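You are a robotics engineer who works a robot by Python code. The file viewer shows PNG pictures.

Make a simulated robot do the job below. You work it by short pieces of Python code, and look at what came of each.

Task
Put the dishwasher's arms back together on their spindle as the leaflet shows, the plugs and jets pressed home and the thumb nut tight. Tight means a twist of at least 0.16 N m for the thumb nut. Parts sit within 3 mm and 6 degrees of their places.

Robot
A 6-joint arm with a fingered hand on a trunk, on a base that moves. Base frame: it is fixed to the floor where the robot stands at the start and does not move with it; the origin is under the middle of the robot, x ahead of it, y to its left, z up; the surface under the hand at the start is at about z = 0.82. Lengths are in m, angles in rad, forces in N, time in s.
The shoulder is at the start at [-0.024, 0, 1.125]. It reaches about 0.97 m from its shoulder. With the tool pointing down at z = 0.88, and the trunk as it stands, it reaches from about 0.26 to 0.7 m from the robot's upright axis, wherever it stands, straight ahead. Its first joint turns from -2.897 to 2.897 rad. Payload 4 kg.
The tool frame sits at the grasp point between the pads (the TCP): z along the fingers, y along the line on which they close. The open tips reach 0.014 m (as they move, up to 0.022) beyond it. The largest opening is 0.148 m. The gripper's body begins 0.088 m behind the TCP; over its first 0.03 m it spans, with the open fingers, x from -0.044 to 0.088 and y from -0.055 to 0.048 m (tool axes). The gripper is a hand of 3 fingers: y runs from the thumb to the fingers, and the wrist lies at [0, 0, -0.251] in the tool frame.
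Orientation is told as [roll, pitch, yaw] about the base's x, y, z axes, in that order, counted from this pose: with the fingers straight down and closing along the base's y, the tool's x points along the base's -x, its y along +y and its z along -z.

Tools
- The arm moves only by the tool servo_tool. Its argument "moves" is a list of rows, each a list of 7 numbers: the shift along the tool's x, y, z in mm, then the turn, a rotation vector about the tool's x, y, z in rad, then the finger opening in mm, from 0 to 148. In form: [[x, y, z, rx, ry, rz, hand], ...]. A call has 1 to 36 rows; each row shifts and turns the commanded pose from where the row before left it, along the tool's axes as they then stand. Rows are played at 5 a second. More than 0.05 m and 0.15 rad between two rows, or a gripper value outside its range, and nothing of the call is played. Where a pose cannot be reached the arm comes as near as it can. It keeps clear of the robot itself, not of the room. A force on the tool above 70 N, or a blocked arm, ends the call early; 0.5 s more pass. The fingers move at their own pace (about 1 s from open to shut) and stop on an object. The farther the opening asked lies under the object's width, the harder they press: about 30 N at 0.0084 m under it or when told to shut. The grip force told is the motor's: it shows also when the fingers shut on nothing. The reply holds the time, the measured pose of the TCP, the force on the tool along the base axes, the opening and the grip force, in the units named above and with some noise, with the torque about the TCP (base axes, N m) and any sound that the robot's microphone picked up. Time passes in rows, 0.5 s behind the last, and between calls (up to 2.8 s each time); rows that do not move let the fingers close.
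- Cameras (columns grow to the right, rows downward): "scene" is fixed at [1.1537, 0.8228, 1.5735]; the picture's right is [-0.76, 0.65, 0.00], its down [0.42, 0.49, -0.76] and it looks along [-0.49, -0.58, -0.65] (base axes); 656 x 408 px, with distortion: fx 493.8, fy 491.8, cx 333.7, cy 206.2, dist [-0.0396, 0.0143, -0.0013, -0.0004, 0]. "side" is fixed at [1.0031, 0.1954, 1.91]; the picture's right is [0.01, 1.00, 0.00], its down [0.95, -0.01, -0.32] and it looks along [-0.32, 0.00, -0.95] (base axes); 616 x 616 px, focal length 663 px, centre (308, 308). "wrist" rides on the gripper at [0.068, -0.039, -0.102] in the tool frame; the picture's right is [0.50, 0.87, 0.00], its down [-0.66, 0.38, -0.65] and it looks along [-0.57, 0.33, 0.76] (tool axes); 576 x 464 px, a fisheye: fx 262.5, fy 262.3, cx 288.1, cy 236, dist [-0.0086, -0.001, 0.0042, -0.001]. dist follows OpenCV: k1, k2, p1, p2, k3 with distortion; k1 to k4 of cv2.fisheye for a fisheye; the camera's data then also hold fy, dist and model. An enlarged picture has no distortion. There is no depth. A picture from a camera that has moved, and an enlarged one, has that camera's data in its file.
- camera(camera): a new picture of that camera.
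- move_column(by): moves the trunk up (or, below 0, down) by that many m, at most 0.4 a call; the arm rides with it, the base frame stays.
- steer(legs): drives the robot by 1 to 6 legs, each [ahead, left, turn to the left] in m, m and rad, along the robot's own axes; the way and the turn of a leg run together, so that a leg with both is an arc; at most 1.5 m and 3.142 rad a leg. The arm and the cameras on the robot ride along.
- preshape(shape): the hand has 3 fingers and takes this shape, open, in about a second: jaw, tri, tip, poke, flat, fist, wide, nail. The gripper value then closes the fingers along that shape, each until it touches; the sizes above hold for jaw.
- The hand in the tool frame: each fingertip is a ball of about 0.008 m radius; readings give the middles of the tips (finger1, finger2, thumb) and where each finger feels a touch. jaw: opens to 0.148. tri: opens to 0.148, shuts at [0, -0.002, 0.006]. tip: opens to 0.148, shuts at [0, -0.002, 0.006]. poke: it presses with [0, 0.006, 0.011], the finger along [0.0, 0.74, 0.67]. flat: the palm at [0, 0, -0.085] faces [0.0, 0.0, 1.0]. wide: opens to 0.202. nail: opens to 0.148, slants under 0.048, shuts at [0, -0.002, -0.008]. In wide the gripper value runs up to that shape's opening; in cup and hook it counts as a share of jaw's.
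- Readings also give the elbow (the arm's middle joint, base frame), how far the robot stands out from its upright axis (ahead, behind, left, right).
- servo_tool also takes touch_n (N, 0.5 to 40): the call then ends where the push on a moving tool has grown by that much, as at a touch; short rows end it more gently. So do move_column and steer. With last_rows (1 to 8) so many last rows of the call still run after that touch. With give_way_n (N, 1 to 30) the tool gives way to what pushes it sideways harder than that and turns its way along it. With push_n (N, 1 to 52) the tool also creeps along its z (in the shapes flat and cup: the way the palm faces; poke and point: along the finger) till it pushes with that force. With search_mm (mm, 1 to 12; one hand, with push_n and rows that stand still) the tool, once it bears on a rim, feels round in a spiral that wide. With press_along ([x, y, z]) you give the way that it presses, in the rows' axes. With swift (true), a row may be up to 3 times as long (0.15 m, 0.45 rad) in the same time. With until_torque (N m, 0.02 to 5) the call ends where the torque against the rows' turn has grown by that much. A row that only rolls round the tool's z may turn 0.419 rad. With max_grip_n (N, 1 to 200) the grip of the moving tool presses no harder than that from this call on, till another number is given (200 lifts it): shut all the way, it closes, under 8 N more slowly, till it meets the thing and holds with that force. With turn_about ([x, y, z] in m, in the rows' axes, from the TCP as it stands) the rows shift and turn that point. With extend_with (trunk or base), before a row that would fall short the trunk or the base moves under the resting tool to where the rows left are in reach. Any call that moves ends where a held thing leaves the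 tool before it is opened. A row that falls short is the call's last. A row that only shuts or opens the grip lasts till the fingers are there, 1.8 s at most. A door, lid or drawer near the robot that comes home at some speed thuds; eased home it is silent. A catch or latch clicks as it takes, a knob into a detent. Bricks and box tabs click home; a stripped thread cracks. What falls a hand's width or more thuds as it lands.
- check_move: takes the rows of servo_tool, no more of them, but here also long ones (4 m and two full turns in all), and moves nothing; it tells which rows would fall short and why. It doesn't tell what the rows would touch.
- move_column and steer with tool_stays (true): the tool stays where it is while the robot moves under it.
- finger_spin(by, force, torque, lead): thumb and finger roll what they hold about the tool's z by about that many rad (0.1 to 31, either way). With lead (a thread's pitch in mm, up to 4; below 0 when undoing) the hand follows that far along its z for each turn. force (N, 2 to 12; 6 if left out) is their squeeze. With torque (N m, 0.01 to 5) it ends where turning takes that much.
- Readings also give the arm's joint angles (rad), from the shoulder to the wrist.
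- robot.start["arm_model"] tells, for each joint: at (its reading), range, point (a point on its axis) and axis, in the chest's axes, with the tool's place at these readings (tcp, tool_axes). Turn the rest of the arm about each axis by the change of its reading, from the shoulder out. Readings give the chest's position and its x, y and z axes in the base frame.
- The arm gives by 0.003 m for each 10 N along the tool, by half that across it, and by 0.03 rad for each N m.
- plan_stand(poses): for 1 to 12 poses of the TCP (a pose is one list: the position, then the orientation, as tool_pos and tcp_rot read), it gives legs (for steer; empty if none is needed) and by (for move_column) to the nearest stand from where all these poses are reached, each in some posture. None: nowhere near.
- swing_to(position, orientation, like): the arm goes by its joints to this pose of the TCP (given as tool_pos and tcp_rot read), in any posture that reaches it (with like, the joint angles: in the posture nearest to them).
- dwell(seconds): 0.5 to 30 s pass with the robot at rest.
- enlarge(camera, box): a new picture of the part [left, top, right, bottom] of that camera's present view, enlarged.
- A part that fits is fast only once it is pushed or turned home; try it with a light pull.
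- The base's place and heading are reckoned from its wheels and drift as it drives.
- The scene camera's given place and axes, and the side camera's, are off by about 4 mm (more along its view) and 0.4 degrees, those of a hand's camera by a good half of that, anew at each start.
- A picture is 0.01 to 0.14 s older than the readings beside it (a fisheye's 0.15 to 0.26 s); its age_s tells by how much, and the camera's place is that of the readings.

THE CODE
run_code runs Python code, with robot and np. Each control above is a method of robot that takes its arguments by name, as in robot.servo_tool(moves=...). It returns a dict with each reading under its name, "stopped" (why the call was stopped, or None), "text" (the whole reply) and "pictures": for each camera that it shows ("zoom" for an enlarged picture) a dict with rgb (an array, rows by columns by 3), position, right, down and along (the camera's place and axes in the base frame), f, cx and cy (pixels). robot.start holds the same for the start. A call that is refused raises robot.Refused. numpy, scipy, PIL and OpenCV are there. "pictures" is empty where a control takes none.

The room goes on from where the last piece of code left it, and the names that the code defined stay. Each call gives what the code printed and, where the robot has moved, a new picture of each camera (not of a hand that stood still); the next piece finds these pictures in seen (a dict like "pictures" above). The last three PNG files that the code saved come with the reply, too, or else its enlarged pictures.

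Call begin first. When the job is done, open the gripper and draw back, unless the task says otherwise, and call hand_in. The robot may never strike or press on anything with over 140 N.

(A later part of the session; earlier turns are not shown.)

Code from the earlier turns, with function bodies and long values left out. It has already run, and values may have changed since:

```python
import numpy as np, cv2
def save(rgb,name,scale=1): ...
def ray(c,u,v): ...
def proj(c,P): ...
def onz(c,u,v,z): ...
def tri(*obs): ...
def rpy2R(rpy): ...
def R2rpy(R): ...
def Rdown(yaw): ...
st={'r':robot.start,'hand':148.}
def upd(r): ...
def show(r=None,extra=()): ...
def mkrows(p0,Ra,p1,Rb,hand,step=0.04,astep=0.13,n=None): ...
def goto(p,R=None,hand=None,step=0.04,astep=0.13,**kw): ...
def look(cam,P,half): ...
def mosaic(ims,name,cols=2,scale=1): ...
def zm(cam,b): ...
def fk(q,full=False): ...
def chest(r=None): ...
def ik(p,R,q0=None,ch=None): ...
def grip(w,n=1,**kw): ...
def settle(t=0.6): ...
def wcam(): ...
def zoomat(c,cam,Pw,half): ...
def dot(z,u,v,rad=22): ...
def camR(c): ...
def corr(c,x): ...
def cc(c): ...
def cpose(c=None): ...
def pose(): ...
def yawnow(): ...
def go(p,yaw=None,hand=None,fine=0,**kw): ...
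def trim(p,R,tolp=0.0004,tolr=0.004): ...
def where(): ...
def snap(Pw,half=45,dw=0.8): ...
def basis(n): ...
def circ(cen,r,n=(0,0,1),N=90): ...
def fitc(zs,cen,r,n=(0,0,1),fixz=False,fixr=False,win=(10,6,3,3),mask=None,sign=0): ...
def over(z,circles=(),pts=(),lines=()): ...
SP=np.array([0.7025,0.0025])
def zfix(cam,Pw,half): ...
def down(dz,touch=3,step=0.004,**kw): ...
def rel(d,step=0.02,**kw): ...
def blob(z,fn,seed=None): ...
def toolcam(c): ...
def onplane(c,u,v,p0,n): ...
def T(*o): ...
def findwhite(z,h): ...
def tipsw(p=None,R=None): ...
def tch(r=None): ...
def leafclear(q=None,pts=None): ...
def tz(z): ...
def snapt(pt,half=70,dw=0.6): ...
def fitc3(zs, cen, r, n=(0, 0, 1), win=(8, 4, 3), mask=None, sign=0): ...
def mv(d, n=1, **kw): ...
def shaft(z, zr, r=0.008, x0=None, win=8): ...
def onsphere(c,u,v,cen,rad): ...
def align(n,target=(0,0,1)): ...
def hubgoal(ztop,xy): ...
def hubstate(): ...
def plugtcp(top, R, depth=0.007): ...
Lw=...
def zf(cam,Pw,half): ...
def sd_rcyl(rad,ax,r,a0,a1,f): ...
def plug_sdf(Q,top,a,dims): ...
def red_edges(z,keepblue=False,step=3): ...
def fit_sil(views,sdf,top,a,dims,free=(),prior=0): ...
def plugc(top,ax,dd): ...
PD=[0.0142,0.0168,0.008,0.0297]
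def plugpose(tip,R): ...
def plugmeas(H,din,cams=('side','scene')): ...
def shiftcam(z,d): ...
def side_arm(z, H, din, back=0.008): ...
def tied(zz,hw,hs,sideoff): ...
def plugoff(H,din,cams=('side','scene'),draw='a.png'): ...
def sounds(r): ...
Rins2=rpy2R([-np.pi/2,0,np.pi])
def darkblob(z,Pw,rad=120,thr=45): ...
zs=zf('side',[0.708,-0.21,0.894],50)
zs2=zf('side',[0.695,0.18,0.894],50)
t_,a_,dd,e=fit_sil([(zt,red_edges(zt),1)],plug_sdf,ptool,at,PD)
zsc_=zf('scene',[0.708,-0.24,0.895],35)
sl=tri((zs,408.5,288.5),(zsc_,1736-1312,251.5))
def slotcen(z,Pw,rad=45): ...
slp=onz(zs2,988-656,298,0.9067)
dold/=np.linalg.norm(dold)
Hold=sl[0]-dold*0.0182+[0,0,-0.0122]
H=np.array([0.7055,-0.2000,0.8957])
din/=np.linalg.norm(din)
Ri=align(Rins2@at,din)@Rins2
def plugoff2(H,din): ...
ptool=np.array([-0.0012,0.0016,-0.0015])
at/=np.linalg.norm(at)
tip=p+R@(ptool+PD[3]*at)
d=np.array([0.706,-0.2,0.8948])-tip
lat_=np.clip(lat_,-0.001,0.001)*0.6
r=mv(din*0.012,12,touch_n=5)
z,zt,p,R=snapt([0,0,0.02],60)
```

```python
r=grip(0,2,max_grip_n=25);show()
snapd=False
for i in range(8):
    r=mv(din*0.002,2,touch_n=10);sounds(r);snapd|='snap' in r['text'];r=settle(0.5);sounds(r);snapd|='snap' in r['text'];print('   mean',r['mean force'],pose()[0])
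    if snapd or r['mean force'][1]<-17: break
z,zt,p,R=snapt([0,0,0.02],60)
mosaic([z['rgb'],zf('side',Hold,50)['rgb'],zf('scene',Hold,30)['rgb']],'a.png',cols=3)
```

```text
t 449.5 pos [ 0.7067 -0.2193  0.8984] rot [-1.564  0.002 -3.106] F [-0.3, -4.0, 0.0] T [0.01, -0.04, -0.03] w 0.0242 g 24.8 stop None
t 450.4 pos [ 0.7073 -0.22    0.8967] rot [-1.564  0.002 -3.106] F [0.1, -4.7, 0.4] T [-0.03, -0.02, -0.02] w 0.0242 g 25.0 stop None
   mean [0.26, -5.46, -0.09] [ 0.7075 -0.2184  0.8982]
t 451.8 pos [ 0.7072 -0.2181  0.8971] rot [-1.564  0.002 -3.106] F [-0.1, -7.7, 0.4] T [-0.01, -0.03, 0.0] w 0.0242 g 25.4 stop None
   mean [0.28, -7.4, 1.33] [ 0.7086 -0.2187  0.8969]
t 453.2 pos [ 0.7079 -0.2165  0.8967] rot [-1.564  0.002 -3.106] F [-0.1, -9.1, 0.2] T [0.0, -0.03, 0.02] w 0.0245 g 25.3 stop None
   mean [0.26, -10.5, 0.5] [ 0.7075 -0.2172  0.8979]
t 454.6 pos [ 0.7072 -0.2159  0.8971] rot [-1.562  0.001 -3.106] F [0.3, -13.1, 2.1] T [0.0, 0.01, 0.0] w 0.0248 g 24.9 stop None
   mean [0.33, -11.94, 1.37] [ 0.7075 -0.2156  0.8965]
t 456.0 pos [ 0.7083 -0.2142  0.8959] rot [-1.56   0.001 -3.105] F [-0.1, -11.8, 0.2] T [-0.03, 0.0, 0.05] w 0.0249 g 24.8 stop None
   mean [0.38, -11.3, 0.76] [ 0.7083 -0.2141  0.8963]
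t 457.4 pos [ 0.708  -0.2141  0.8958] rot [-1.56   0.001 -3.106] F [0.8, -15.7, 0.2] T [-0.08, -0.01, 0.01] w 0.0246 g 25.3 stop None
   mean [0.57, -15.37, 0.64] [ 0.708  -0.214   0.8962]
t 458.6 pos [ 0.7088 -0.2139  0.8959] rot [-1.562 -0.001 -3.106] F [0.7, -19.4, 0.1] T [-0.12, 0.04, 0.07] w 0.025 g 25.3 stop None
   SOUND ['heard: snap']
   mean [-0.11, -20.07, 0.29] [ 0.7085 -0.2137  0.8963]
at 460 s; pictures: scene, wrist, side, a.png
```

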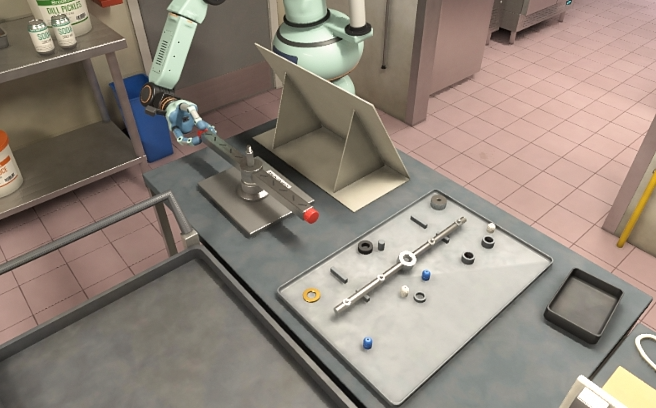

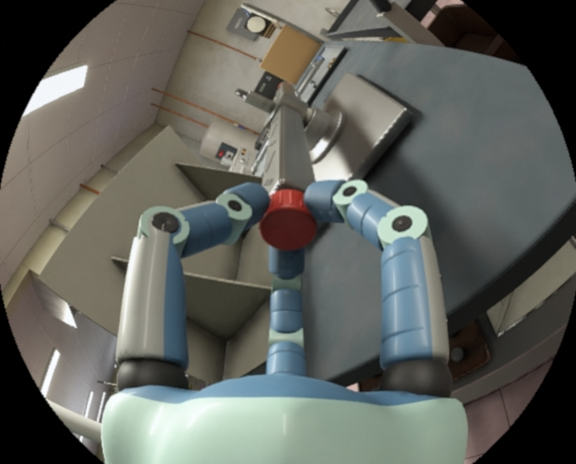

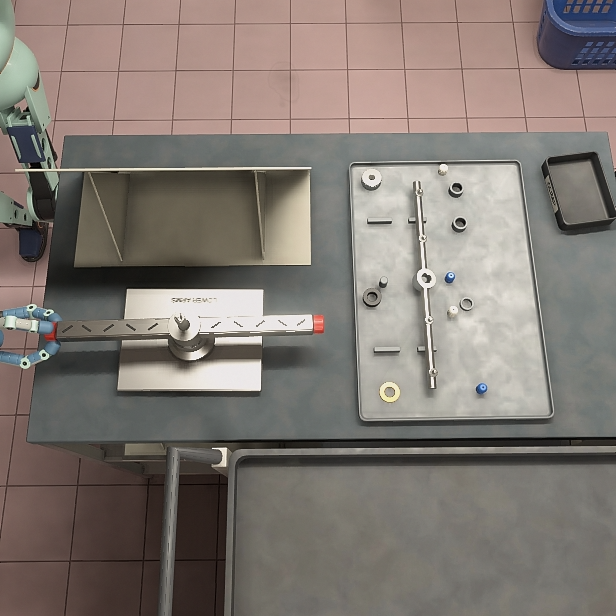

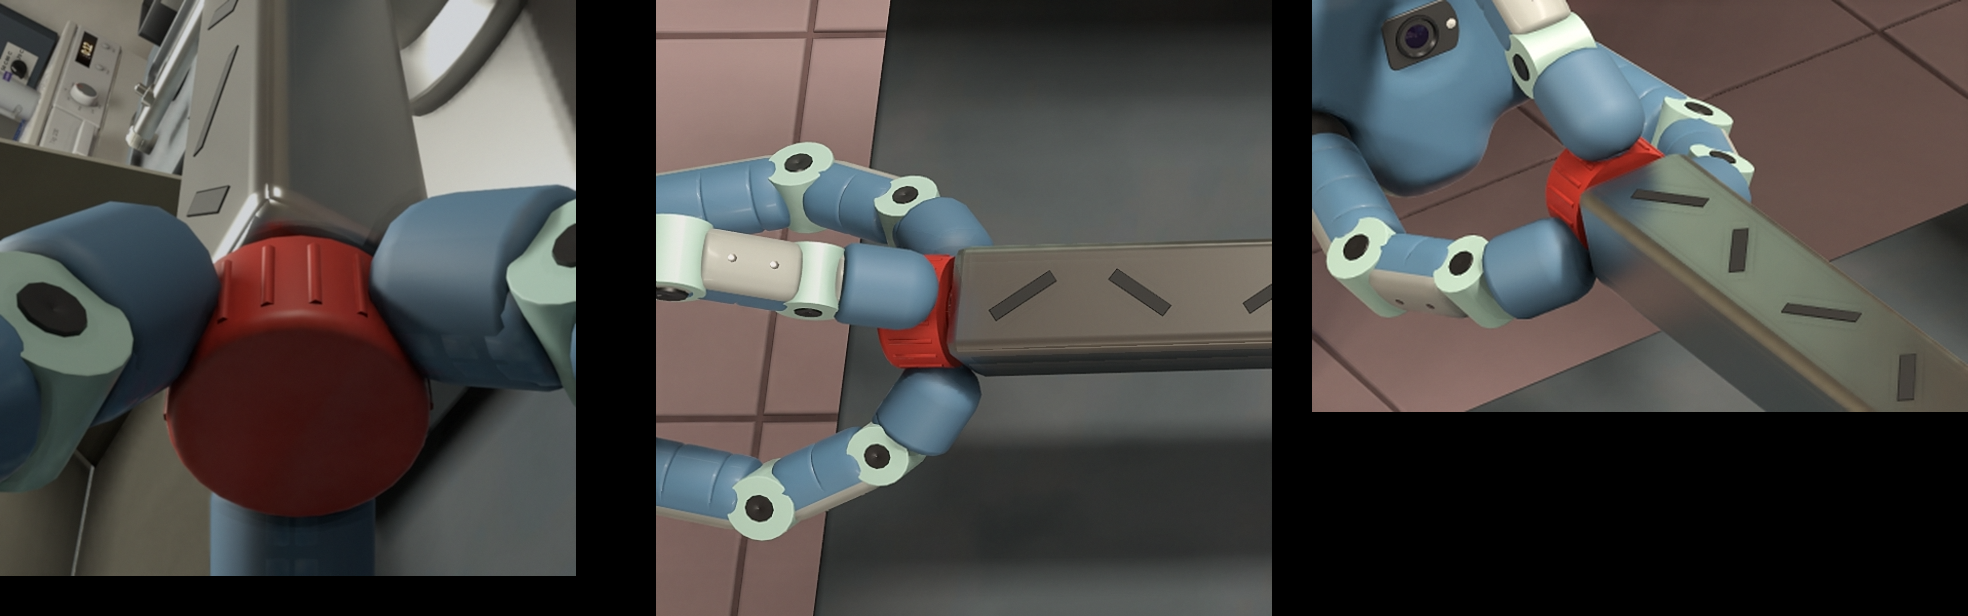

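```python
for i in range(9):
    r=mv(-din*0.002,2);sounds(r);r=settle(0.5);print('   mean',r['mean force'],pose()[0])
    if r['mean force'][1]>-1.5: break
r=grip(44,3);r=mv(-din*0.035+[0,0,0.002],7)
z=snap(H-din*0.008,45)
zz=[zf('side',Hold,50),zf('scene',Hold,25)]
t2,a2,dd,e=fit_sil([(z_,red_edges(z_),1) for z_ in zz],plug_sdf,Hold-dold*0.017,dold,PD);print(t2,a2,e,(t2-Hold)@dold)
mosaic([z['rgb'],zz[0]['rgb'],zz[1]['rgb']],'a.png',cols=3)
```

```text
t 460.3 pos [ 0.7082 -0.2139  0.8958] rot [-1.562 -0.002 -3.104] F [0.6, -14.5, -1.4] T [-0.08, 0.05, 0.04] w 0.025 g 25.2 stop None
   mean [0.54, -15.82, -0.16] [ 0.7082 -0.2138  0.8962]
t 461.4 pos [ 0.708  -0.2139  0.8958] rot [-1.563 -0.001 -3.104] F [0.3, -13.8, -0.2] T [-0.04, 0.02, 0.04] w 0.025 g 24.7 stop None
   mean [-0.04, -12.93, 0.15] [ 0.7079 -0.2138  0.8963]
t 462.4 pos [ 0.707  -0.2144  0.8965] rot [-1.563 -0.001 -3.104] F [0.7, -5.6, 0.7] T [-0.02, 0.03, 0.0] w 0.0249 g 24.6 stop None
   mean [0.41, -7.26, 0.23] [ 0.7075 -0.2145  0.8977]
t 463.6 pos [ 0.7067 -0.2146  0.8965] rot [-1.563 -0.001 -3.104] F [0.0, -5.6, -0.8] T [-0.03, 0.01, 0.0] w 0.0248 g 25.1 stop None
   mean [0.59, -4.29, 0.28] [ 0.7072 -0.2147  0.8978]
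t 464.7 pos [ 0.7074 -0.2147  0.8966] rot [-1.561  0.    -3.103] F [0.7, -2.0, 0.2] T [0.02, 0.02, 0.05] w 0.0248 g 24.7 stop None
   mean [-0.15, -2.08, 0.07] [ 0.7078 -0.2147  0.8978]
t 465.9 pos [ 0.7077 -0.2163  0.896 ] rot [-1.563  0.    -3.103] F [-0.3, 1.6, -1.1] T [-0.02, 0.02, -0.01] w 0.0245 g 24.7 stop None
   mean [0.04, 1.29, -0.33] [ 0.7071 -0.2147  0.8973]
t 469.6 pos [ 0.7087 -0.2516  0.8992] rot [-1.563  0.    -3.105] F [0.8, 0.2, 0.8] T [-0.03, -0.01, 0.03] w 0.0436 g 0.1 stop None
[ 0.7091 -0.2189  0.8984] [-0.072   0.9756 -0.2073] 0.912 -0.021132036039361334
at 470 s; pictures: scene, wrist, side, a.png
```

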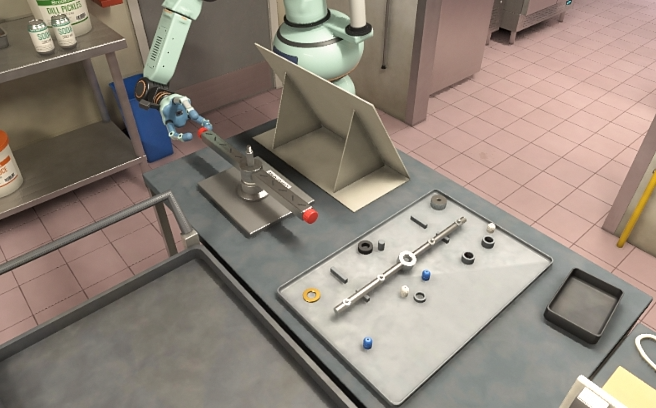

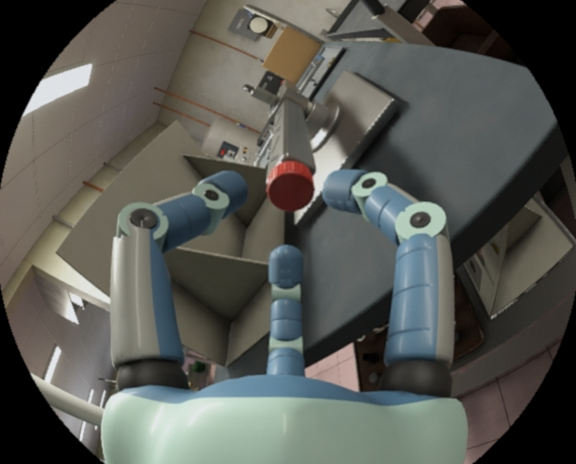

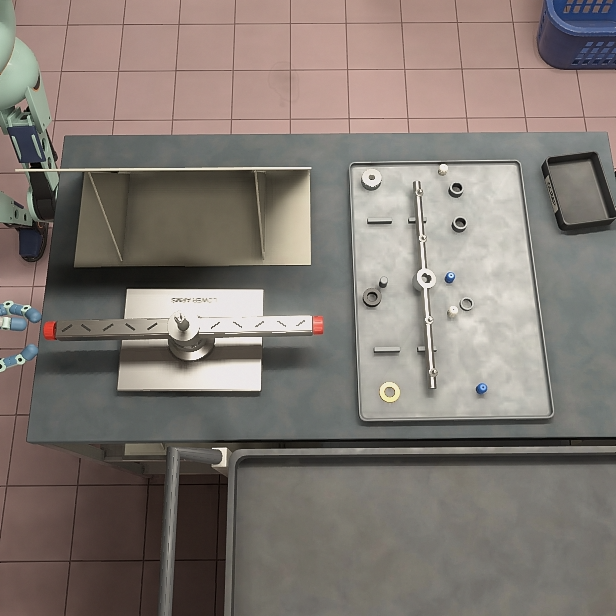

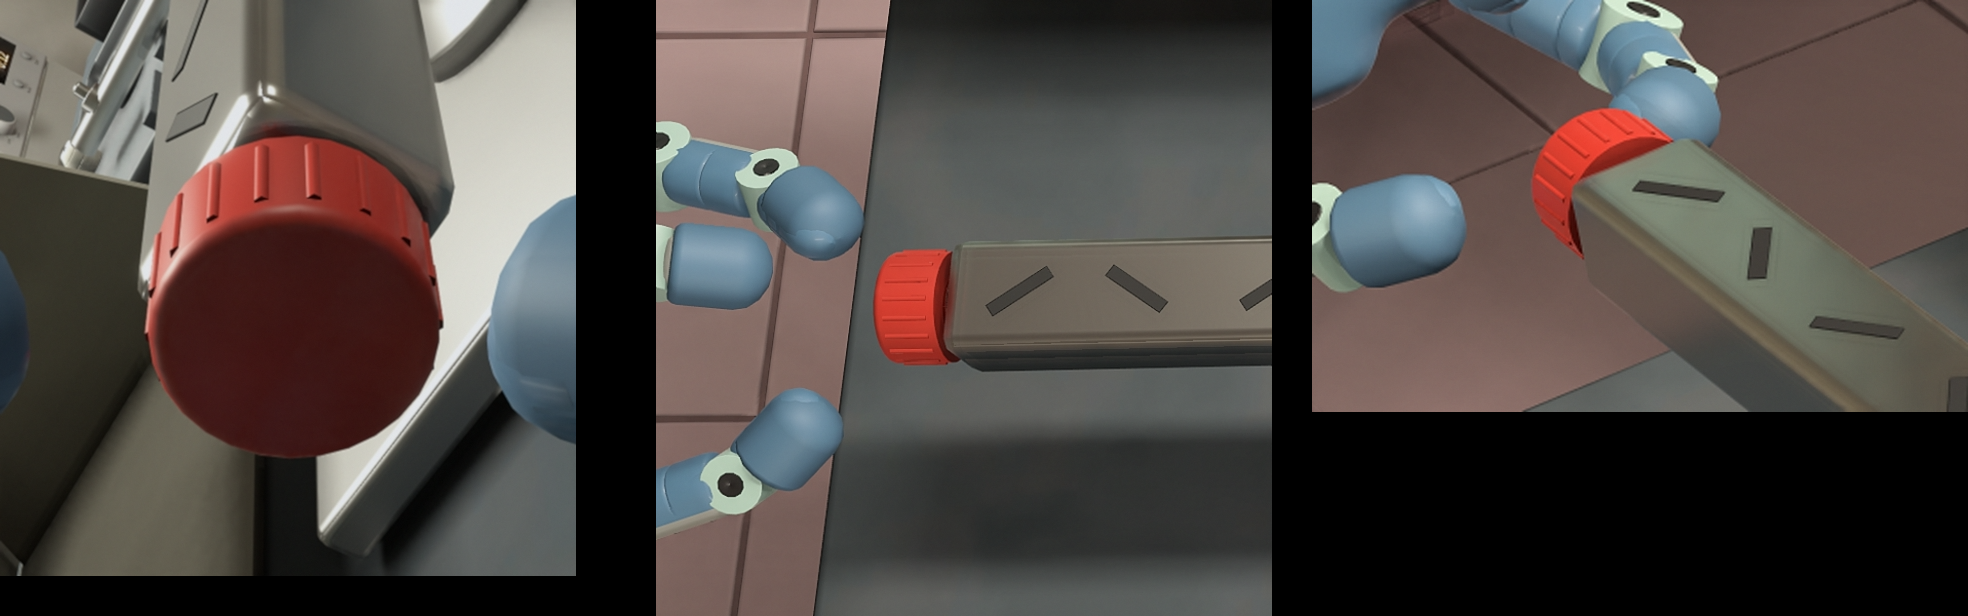

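```python
before=zz[0]
p,R=pose()
hf=fitc([z],H-din*0.018,0.0142,n=din,fixz=True,win=(14,6,3));print(hf)
r=grip(0,4,max_grip_n=15);print(r['fingertips'])
ctr=np.array([0.7063,-0.219,0.8957])
goto(ctr-din*0.020,Ri,step=0.004,touch_n=3);trim(ctr-din*0.019,Ri);where()
r=mv(din*0.008,8,touch_n=3);sounds(r);print(tch());where()
a=zf('side',Hold,50)['rgb']
for i in range(8):
    r=mv(din*0.002,2,touch_n=10);sounds(r);r=settle(0.5);sounds(r);print('   mean',r['mean force'],pose()[0],tch())
    if r['mean force'][1]<-16: break
b=zf('side',Hold,50)['rgb']
r=mv(-din*0.012,6);r=mv(-din*0.03+[0,0,0.003],5)
c=zf('side',Hold,50)
mosaic([i[200:420,150:460] for i in (before['rgb'],a,b,c['rgb'])],'a.png',cols=2,scale=2.4)
```

```text
(array([ 0.7073, -0.218 ,  0.8956,  0.0141]), 0.66)
[[0.0052, 0.0036, 0.0055], [-0.0055, 0.0026, 0.0051], [-0.0001, -0.0062, 0.0061]]
t 473.8 pos [ 0.7062 -0.2388  0.8947] rot [-1.563  0.    -3.103] F [0.1, 0.5, -0.5] T [0.01, 0.02, 0.0] w 0.0 g 15.0 stop None
  true-ish [ 0.7068 -0.2378  0.8966] [-1.5621 -0.0011 -3.1044]
t 476.8 pos [ 0.7073 -0.2323  0.896 ] rot [-1.563  0.    -3.103] F [-0.1, -1.0, 0.1] T [-0.01, -0.05, -0.01] w 0.0 g 15.1 stop stopped in row 7: the force on the tool changed by as much as was asked; the commanded pose now lies on the row's line, as far along as the tool got
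None
  true-ish [ 0.7073 -0.2331  0.8972] [-1.5638 -0.0011 -3.1034]
t 477.3 pos [ 0.7069 -0.2331  0.8968] rot [-1.563  0.    -3.105] F [0.4, -3.8, -0.8] T [-0.03, -0.01, -0.01] w 0.0 g 15.1 stop None
   mean [0.27, -2.83, -0.41] [ 0.7066 -0.2341  0.8965] None
t 478.4 pos [ 0.7073 -0.2324  0.8952] rot [-1.563  0.001 -3.105] F [1.1, -9.2, -0.2] T [-0.02, 0.03, 0.01] w 0.0 g 14.9 stop None
   mean [0.24, -8.26, 0.15] [ 0.7071 -0.2336  0.8965] None
t 479.6 pos [ 0.7073 -0.2308  0.8961] rot [-1.563  0.001 -3.104] F [1.0, -10.1, -0.1] T [-0.07, 0.03, -0.02] w 0.0 g 15.4 stop None
   mean [0.65, -9.27, 0.0] [ 0.7084 -0.2316  0.896 ] None
t 480.9 pos [ 0.7071 -0.2305  0.8961] rot [-1.563  0.001 -3.105] F [0.7, -11.8, -0.7] T [-0.01, -0.02, -0.05] w 0.0 g 14.7 stop None
   mean [0.48, -12.51, -0.2] [ 0.7083 -0.2313  0.8961] None
t 481.9 pos [ 0.707  -0.2304  0.8962] rot [-1.567  0.001 -3.11 ] F [0.3, -15.6, -0.3] T [-0.01, 0.01, -0.04] w 0.0 g 14.8 stop None
   mean [0.88, -15.38, 0.18] [ 0.7082 -0.2309  0.8965] None
t 483.3 pos [ 0.7082 -0.2307  0.8961] rot [-1.567  0.001 -3.11 ] F [1.0, -19.9, 0.3] T [0.02, -0.01, -0.05] w 0.0 g 15.3 stop None
   mean [0.9, -20.43, 0.03] [ 0.7077 -0.2298  0.8967] None
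t 485.3 pos [ 0.7052 -0.2331  0.8956] rot [-1.564  0.    -3.104] F [0.2, 0.5, -0.1] T [0.0, 0.02, 0.0] w 0.0 g 14.6 stop None
t 486.8 pos [ 0.708  -0.2627  0.8987] rot [-1.564  0.    -3.106] F [0.2, 0.3, -0.1] T [0.0, 0.01, 0.01] w 0.0 g 15.1 stop None
at 487 s; pictures: scene, wrist, side, a.png
```

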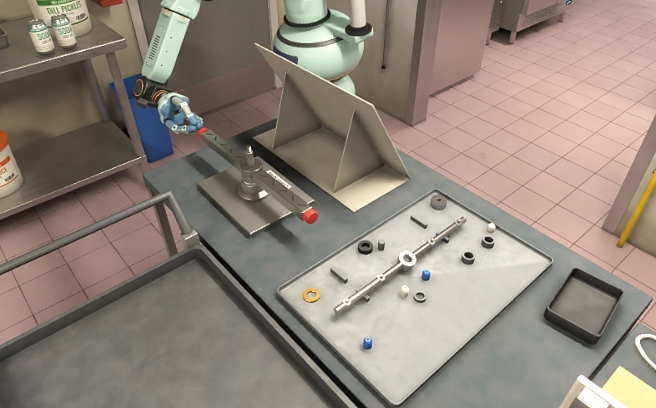

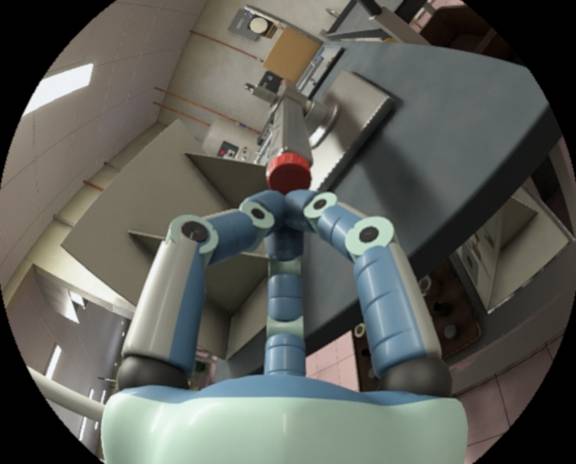

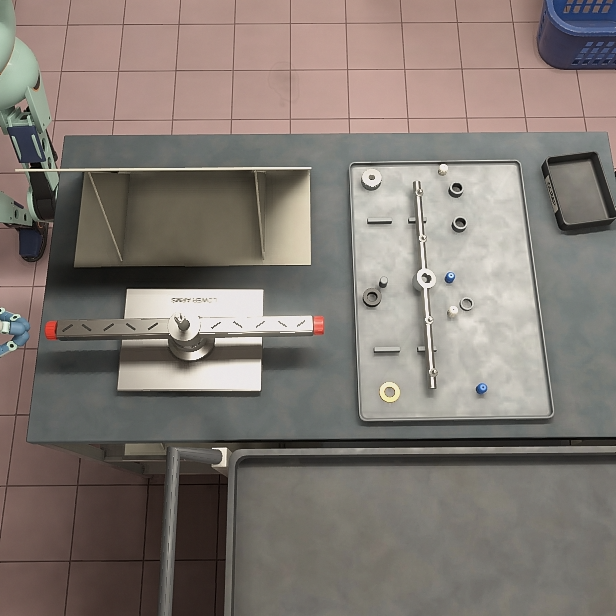

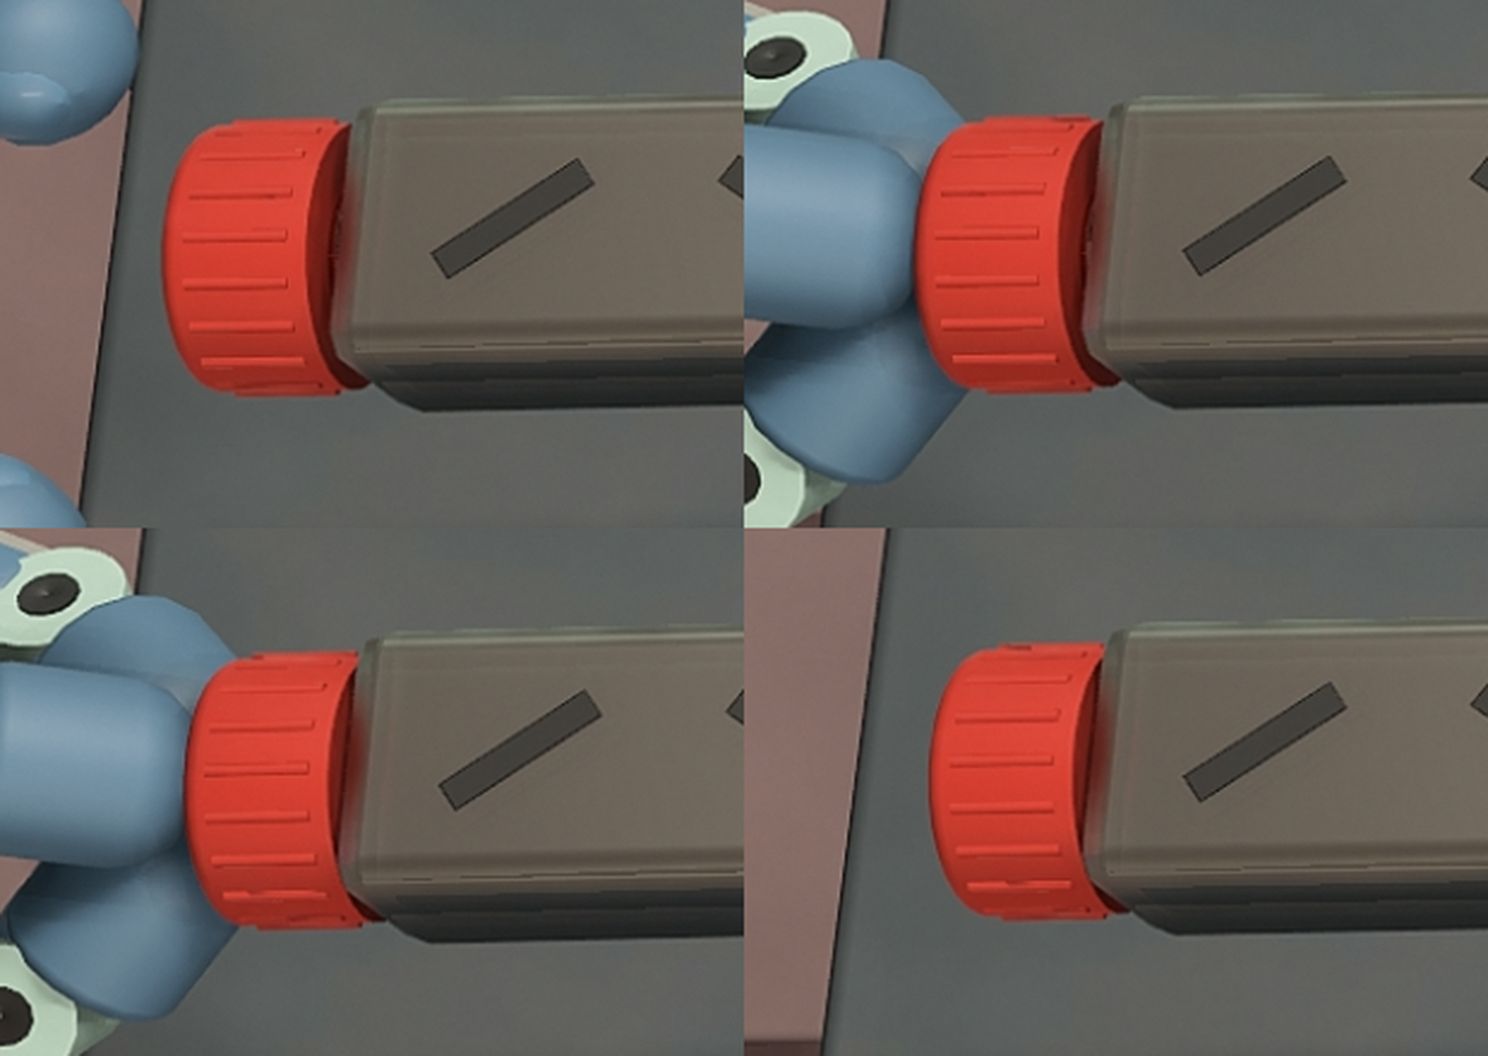

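```python
p,R=pose()
goto([0.69,-0.34,1.02],R,step=0.015)
goto([0.66,-0.42,1.08],Rdown(-np.pi),astep=0.1);st['yaw']=-np.pi
go([0.52,-0.58,1.19],-np.pi/2,hand=60)
r=upd(robot.steer(legs=[[-0.135,0.0,-0.012]]));show(r,['robot x, y, heading']);sounds(r)
r=upd(robot.steer(legs=[[0,0.84,0.0]]));show(r,['robot x, y, heading','chest position','chest axes']);sounds(r)
```

```text
t 489.2 pos [ 0.6891 -0.3418  1.0198] rot [-1.57   0.005 -3.104] F [-0.2, 0.8, 0.7] T [-0.02, 0.0, 0.0] w 0.0 g 15.1 stop None
t 492.9 pos [ 0.6619 -0.4194  1.078 ] rot [-0.001  0.     3.138] F [0.8, -0.2, 0.8] T [0.03, -0.03, -0.02] w 0.0 g 15.3 stop None
t 496.1 pos [ 0.5207 -0.5798  1.1892] rot [-0.005  0.001 -1.565] F [0.4, -0.8, -0.4] T [0.0, 0.05, -0.01] w 0.0605 g 0.0 stop None
t 497.7 pos [ 0.3825 -0.586   1.1883] rot [ 0.     0.002 -1.572] F [0.6, 0.1, 0.8] T [0.02, 0.0, -0.01] w 0.0605 g 0.0 stop None
   robot x, y, heading [0.0064, -0.5725, 0.007]
t 505.5 pos [0.3849 0.2599 1.1894] rot [ 0.     0.002 -1.574] F [0.3, -0.5, 0.6] T [0.0, 0.02, 0.0] w 0.0605 g 0.0 stop None
   robot x, y, heading [0.0071, 0.2761, 0.002]
   chest position [-0.0483, 0.2749, 1.1305]
   chest axes [[0.9912, 0.006, -0.1322], [-0.006, 1.0, 0.0003], [0.1322, 0.0005, 0.9912]]
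at 506 s; pictures: scene, wrist, side
```

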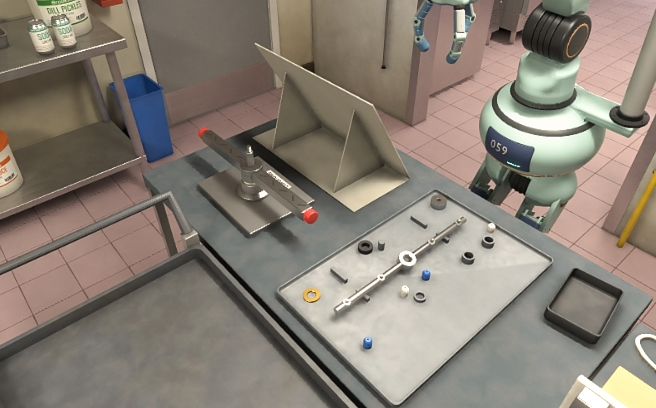

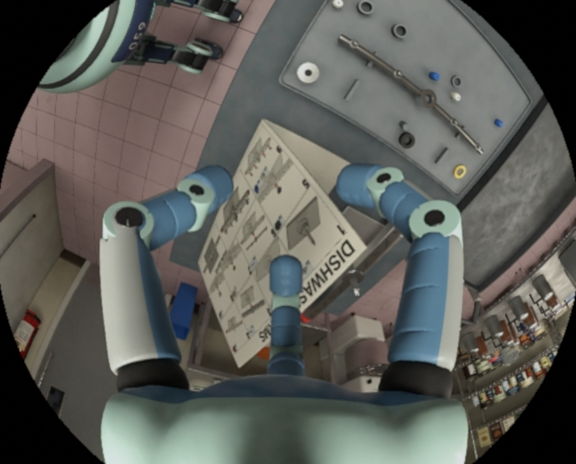

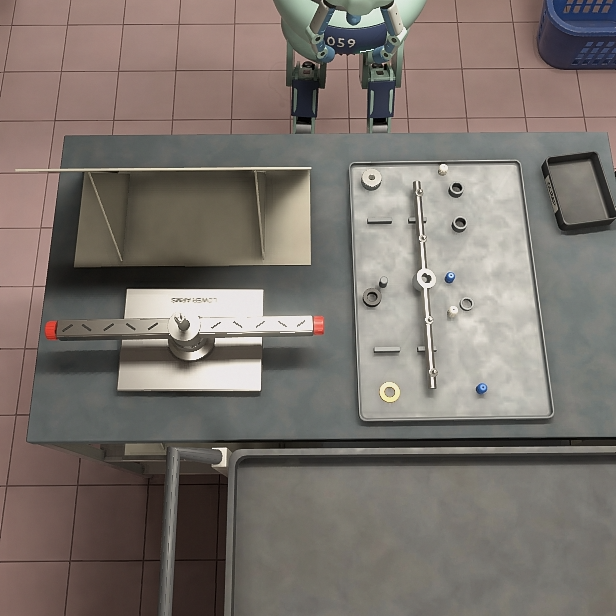

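```python
r=upd(robot.steer(legs=[[0.11,0.0,0.0]]));show(r,['robot x, y, heading','chest position','chest axes']);sounds(r)
go([0.60,0.38,1.05],-1.0,hand=148)
def jetdots(names,half=40):
    out={}
    for k in names:
        z=snap(JP[k],half,0)
        if z is None: continue
        out[k]=z
    return out
JP={k:np.array(Lw[k]) for k in ('b1','w2','w1')};JP['b2']=np.array([0.7863,0.4863,0.8425])
jv=[]
for p,yaw in (([0.62,0.40,0.94],-0.3),([0.62,0.40,0.94],-2.4)):
    go(p,yaw,step=0.025);settle(0.8);d=jetdots(('b1','w2'));d['sp']=snap([0.6263,0.3089,0.834],40,0);jv.append(d)
go([0.68,0.2,1.04],-1.5)
sv2=[]
for yaw in (-2.6,-0.5):
    go([0.70,0.01,1.03],yaw,step=0.025);sv2.append(snap([*SP,0.93],60))
mosaic([over(d[k],pts=[JP.get(k,[0.6263,0.3089,0.834])]) for d in jv for k in d]+[over(z_,pts=[[*SP,0.963]]) for z_ in sv2],'a.png',cols=3,scale=0.8)
```

```text
t 507.1 pos [0.4905 0.2618 1.189 ] rot [-0.002  0.002 -1.574] F [-0.4, 0.4, 0.5] T [-0.03, 0.01, -0.04] w 0.0605 g 0.0 stop None
   robot x, y, heading [0.1092, 0.2754, 0.007]
   chest position [0.059, 0.2769, 1.1295]
   chest axes [[0.9911, 0.0061, -0.1329], [-0.0061, 1.0, 0.0], [0.1329, 0.0008, 0.9911]]
t 508.8 pos [0.5975 0.3793 1.0507] rot [ 0.001  0.001 -0.995] F [-0.1, 0.3, -0.4] T [-0.03, 0.03, 0.01] w 0.1471 g 0.1 stop None
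t 510.5 pos [0.6202 0.4006 0.9417] rot [-0.004  0.002 -0.297] F [0.8, 0.3, -0.6] T [0.01, 0.01, 0.01] w 0.1471 g 0.0 stop None
t 515.0 pos [0.6203 0.4002 0.9395] rot [ 0.     0.003 -2.399] F [-0.3, -0.1, -0.8] T [0.01, 0.01, -0.05] w 0.1471 g 0.1 stop None
t 517.6 pos [0.6795 0.201  1.041 ] rot [-0.005  0.002 -1.497] F [-0.5, -0.4, -0.1] T [0.04, -0.02, 0.0] w 0.1471 g 0.0 stop None
t 519.9 pos [0.6994 0.0105 1.0307] rot [ 0.004  0.005 -2.607] F [0.0, -0.1, -0.5] T [0.0, 0.01, -0.03] w 0.1471 g 0.0 stop None
t 524.4 pos [0.6988 0.0117 1.0301] rot [ 0.005  0.    -0.498] F [-0.2, -0.3, -0.6] T [0.01, -0.01, -0.01] w 0.1471 g 0.1 stop None
at 525 s; pictures: scene, wrist, side, a.png
```

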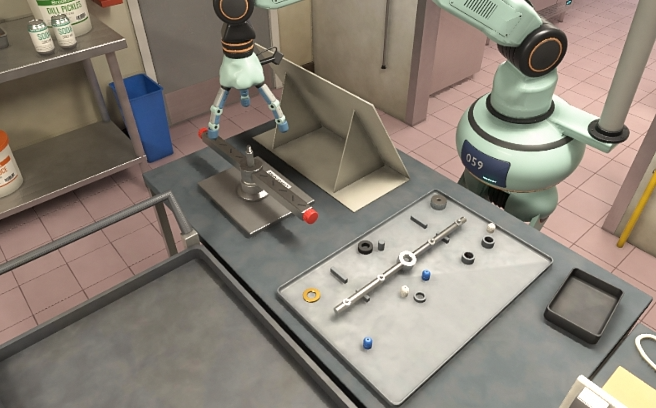

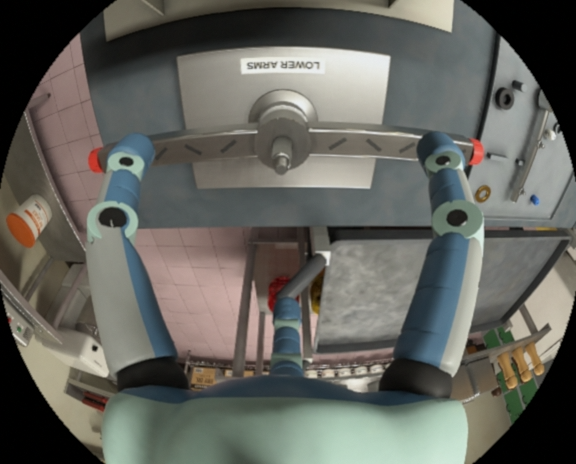

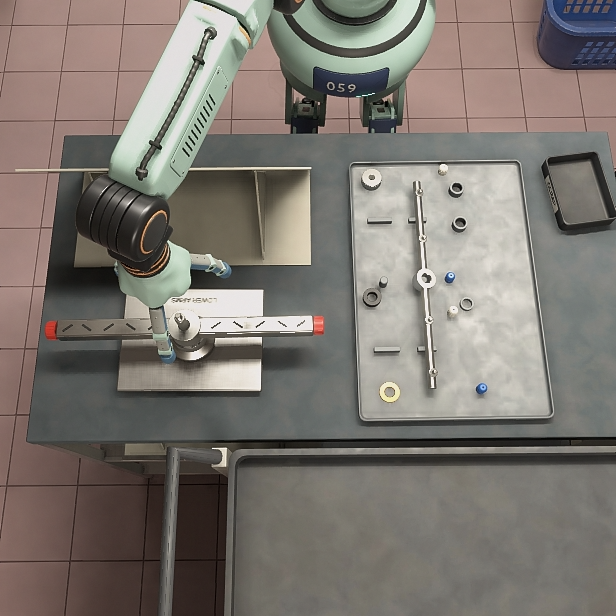

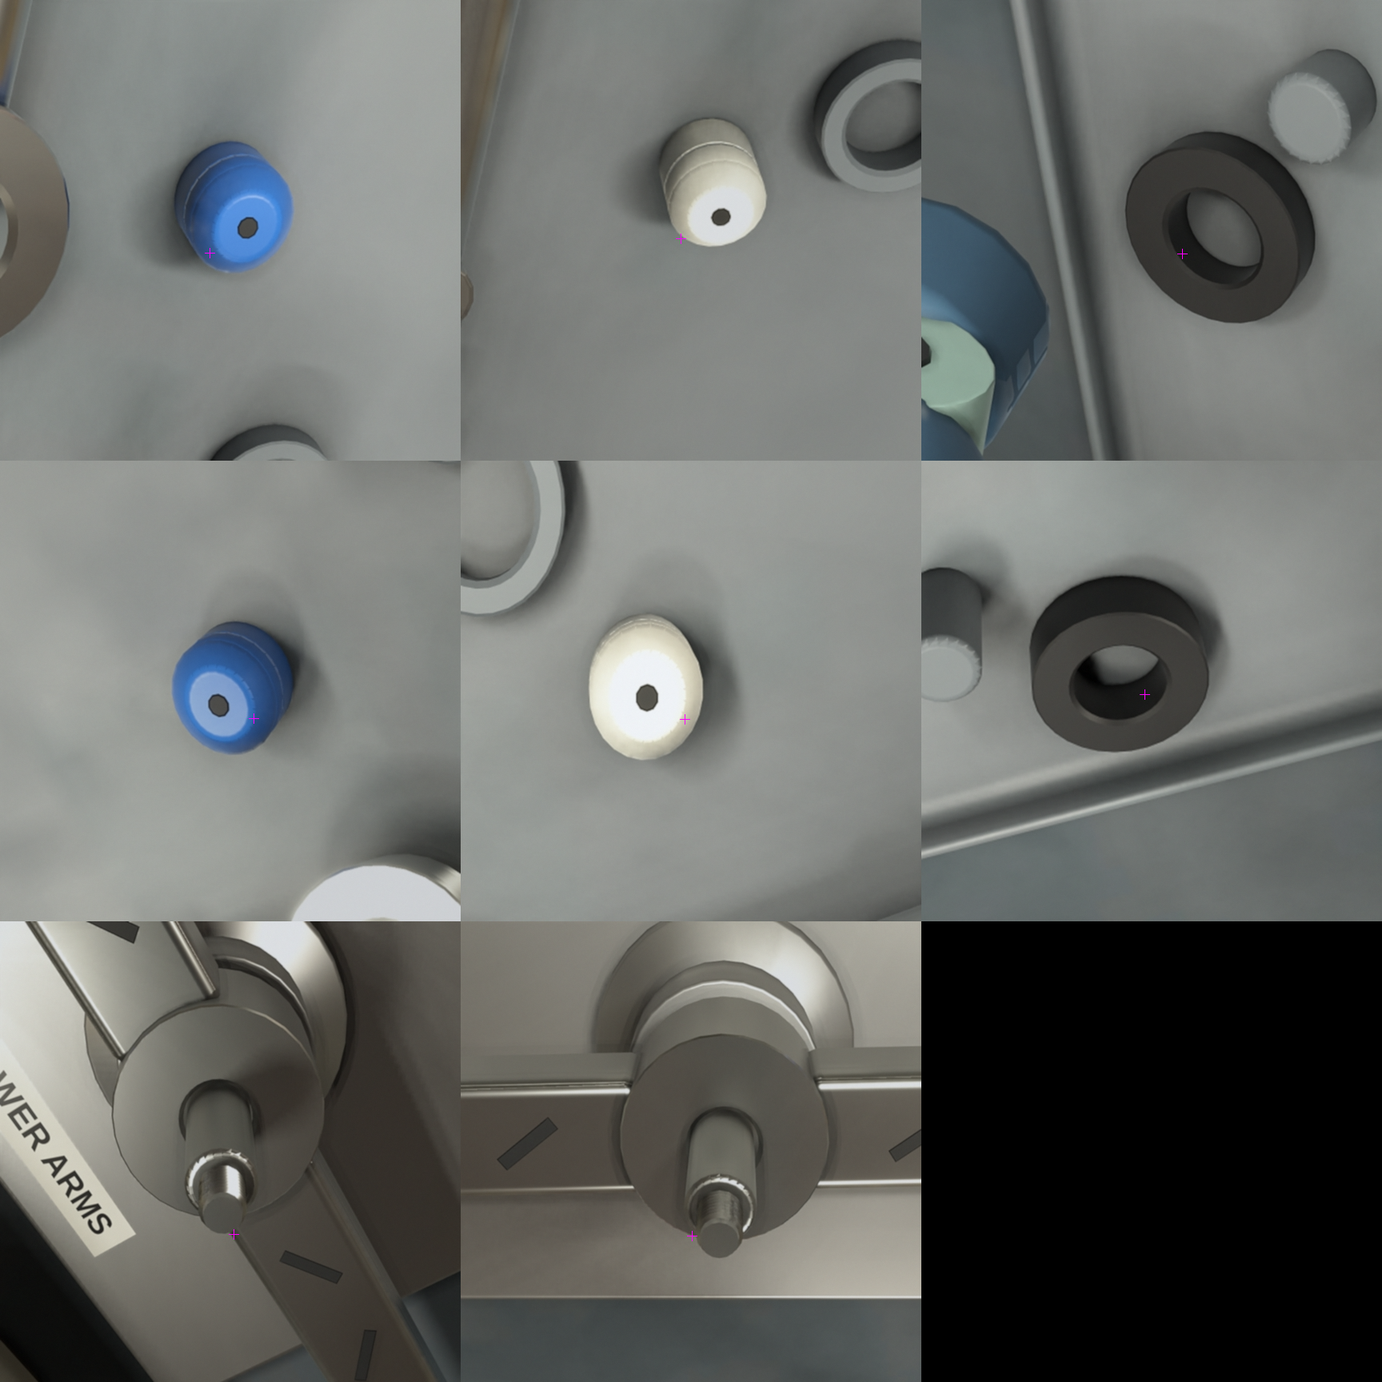

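```python
def T8(*o): return tri(*[(z,(u/0.8)%576,(v/0.8)%576) for z,u,v in o])
nb1=T8((jv[0]['b1'],247.5,227.5),(jv[1]['b1'],218.5,705));nw2=T8((jv[0]['w2'],721,217),(jv[1]['w2'],647,697.5));print(nb1,nw2)
g=T8((jv[0]['sp'],1211,233),(jv[1]['sp'],1119,681));SPC=fitc([jv[0]['sp'],jv[1]['sp']],g[0],0.016,win=(6,3));print(g,SPC)
g=T8((sv2[0],222,1212),(sv2[1],719,1238));ct=fitc(sv2,g[0],0.004,fixr=True,win=(4,3));print(g,ct)
hb=fitc(sv2,np.r_[ct[0][:2],0.9105],0.0259,fixr=True);print(hb)
old=np.array([JP['b1'][:2],JP['w2'][:2],[0.6263,0.3089],[0.7018,0.002]]);new=np.array([nb1[0][:2],nw2[0][:2],SPC[0][:2],ct[0][:2]])
def fit2d(old,new):
    a=old-old.mean(0);b=new-new.mean(0);th=np.arctan2((a[:,0]*b[:,1]-a[:,1]*b[:,0]).sum(),(a*b).sum())
    M=np.array([[np.cos(th),-np.sin(th)],[np.sin(th),np.cos(th)]]);t=new.mean(0)-M@old.mean(0)
    print('rot',th,'res',new-old@M.T-t);return M,t
M2,t2_=fit2d(old,new)
def N(p): p=np.array(p,float);return np.r_[M2@p[:2]+t2_,p[2:]]
def O(p): p=np.array(p,float);return np.r_[M2.T@(p[:2]-t2_),p[2:]]
SPo=np.array([0.7018,0.002]);SP=ct[0][:2].copy();print(SP,N(SPo))
```

```text
(array([0.5835, 0.45  , 0.8433]), [0.0006, 0.0006]) (array([0.6459, 0.4516, 0.8429]), [0.0007, 0.0007])
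(array([0.622 , 0.3136, 0.8333]), [0.0007, 0.0007]) (array([0.6215, 0.3155, 0.8359, 0.0157]), 0.3)
(array([0.7028, 0.008 , 0.9631]), [0.0, 0.0]) (array([0.7028, 0.0079, 0.9642, 0.004 ]), 0.75)
(array([0.703 , 0.0086, 0.9128, 0.0259]), 1.09)
rot 0.012750327287234292 res [[ 0.0006 -0.0008]
 [ 0.0004 -0.0008]
 [-0.0014  0.0016]
 [ 0.0004 -0.0001]]
[0.7028 0.0079] [0.7023 0.008 ]
at 525 s; pictures: none, as the robot has not moved
```

```python
go([0.66,0.28,1.03],-1.17,hand=42)
S=np.array([0.6218,0.3145,0.8355])
go([S[0],S[1],0.90],-1.17,step=0.025)
go([S[0],S[1],0.868],-1.17,step=0.01,fine=1)
z,zt,p,R=snapt([0,0,0.03],70)
f=fitc([z],S,0.0158,fixr=True,fixz=True,win=(14,6,3));f2=fitc([z],f[0][:3],0.0158,fixr=True);print(f,f2,p)
tp=tipsw(p,R)
save(over(z,[f[0]]+[np.r_[t[:2],0.832,0.008] for t in tp]),'a.png',1.3)
```

```text
t 527.0 pos [0.6598 0.2799 1.0333] rot [-0.008 -0.002 -1.167] F [0.8, 0.0, 0.9] T [0.03, 0.03, 0.01] w 0.0487 g 6.0 stop None
t 528.8 pos [0.6192 0.3174 0.8965] rot [ 0.004 -0.004 -1.171] F [-0.3, 0.4, 0.1] T [0.01, -0.04, -0.04] w 0.0427 g 0.1 stop None
t 529.7 pos [0.6222 0.3154 0.8686] rot [-0.004  0.003 -1.164] F [0.3, 0.4, 0.0] T [-0.02, 0.03, 0.03] w 0.0427 g 0.2 stop None
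(array([0.6244, 0.3134, 0.8355, 0.0158]), 0.75) (array([0.6236, 0.314 , 0.8369, 0.0158]), 0.24) [0.623  0.3142 0.869 ]
at 532 s; pictures: scene, wrist, side, a.png
```

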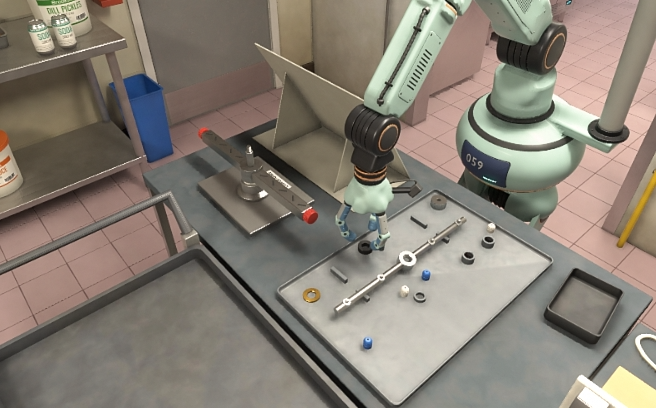

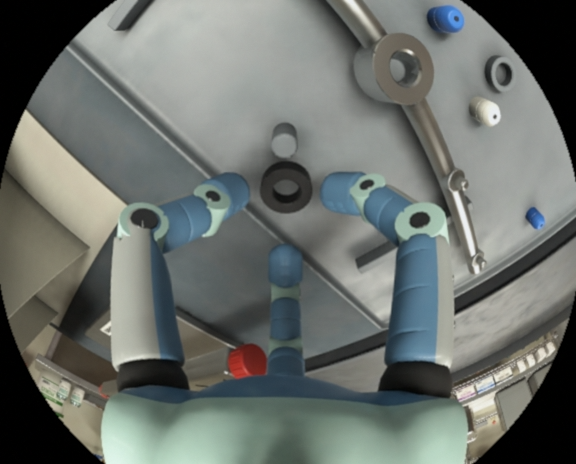

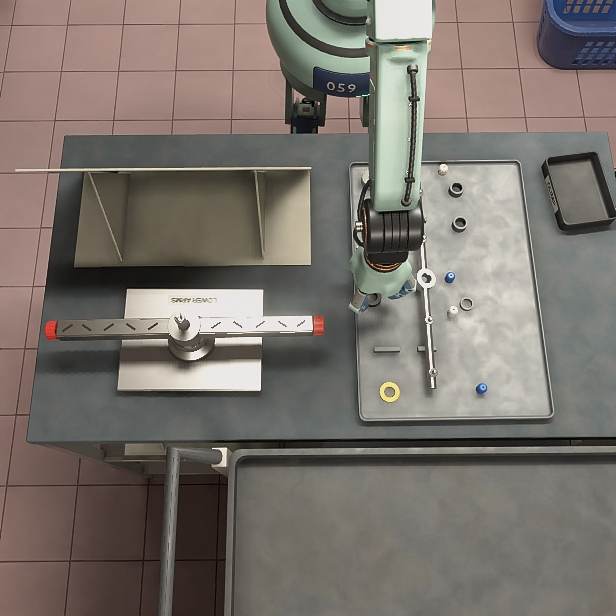

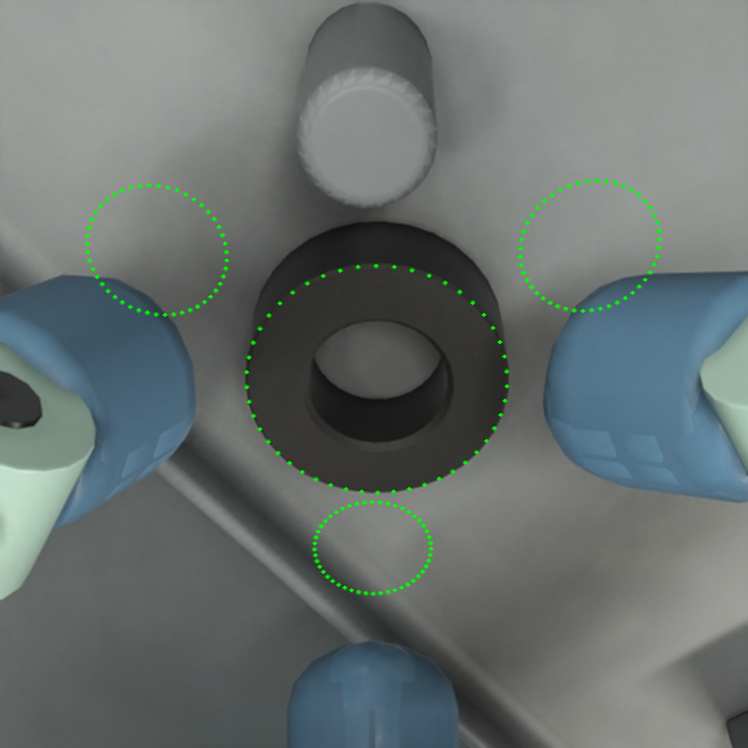

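```python
r=mv([0.0008,-0.0003,-0.024],6,touch_n=3);print(tch())
if not r['stopped']:
    r=mv([0,0,-0.010],8,touch_n=2.5);print(tch());p,R=where()
    z,zt,p,R=snapt([0,0,0.005],70);f=fitc([z],f[0][:3],0.0158,fixr=True,win=(14,6,3));print(f,p)
    if p[2]<0.8415 and np.linalg.norm(f[0][:2]-p[:2])<0.003:
        mv([0,0,0.0008],1)
        r=grip(38,2);r=grip(0,4,max_grip_n=7);r=grip(0,2,max_grip_n=10);show();print(tch(),r['fingertips'])
        r=mv([0,0,0.03],8);print(tch())
        z,zt,p,R=snapt([0,0,0.005],60);f3=fitc3([zt],[0,0,0.003],0.0158,win=(14,6,3));print(f3)
        mosaic([over(zt,[(f3[0],f3[1])]),zf('scene',O(p),30)['rgb']],'a.png')
```

```text
t 533.1 pos [0.6212 0.3132 0.8454] rot [-0.002  0.004 -1.175] F [0.7, -0.4, -0.2] T [0.03, 0.0, 0.01] w 0.0427 g 0.1 stop None
None
t 535.0 pos [0.6213 0.3135 0.8389] rot [-0.002  0.002 -1.175] F [-0.4, 1.2, 1.3] T [-0.03, 0.0, 0.01] w 0.0427 g 0.0 stop stopped in row 7: the force on the tool changed by as much as was asked; the commanded pose now lies on the row's line, as far along as the tool got
[None, [-0.0296, 0.0145, 0.0099], None]
  true-ish [0.6234 0.3131 0.8394] [-0.001   0.0018 -1.1738]
(array([0.6229, 0.314 , 0.8363, 0.0158]), 0.19) [0.6217 0.3134 0.8391]
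t 536.1 pos [0.6209 0.3146 0.8393] rot [-0.002  0.002 -1.175] F [-0.3, 0.4, -0.8] T [0.0, -0.02, 0.04] w 0.0429 g 0.1 stop None
t 539.4 pos [0.6209 0.3144 0.8392] rot [-0.002  0.002 -1.175] F [1.0, 0.0, 0.2] T [0.01, -0.01, -0.03] w 0.0272 g 9.7 stop None
[[0.0139, 0.0076, 0.0058], [-0.015, 0.008, 0.006], [-0.0001, -0.0145, 0.0048]] [[0.0183, 0.0111, 0.0061], [-0.0192, 0.01, 0.0061], [-0.0005, -0.0201, 0.0047]]
t 541.3 pos [0.62   0.3131 0.8698] rot [-0.002  0.002 -1.175] F [-0.2, -0.1, -0.9] T [0.03, -0.01, 0.01] w 0.0263 g 10.3 stop None
[[0.0145, 0.008, 0.0052], [-0.014, 0.0076, 0.006], [0.0008, -0.0152, 0.0068]]
(array([0.0001, 0.0004, 0.0026, 0.0158]), array([0.0015, 0.0161, 0.9999]), 0.21, 62)
at 542 s; pictures: scene, wrist, side, a.png
```

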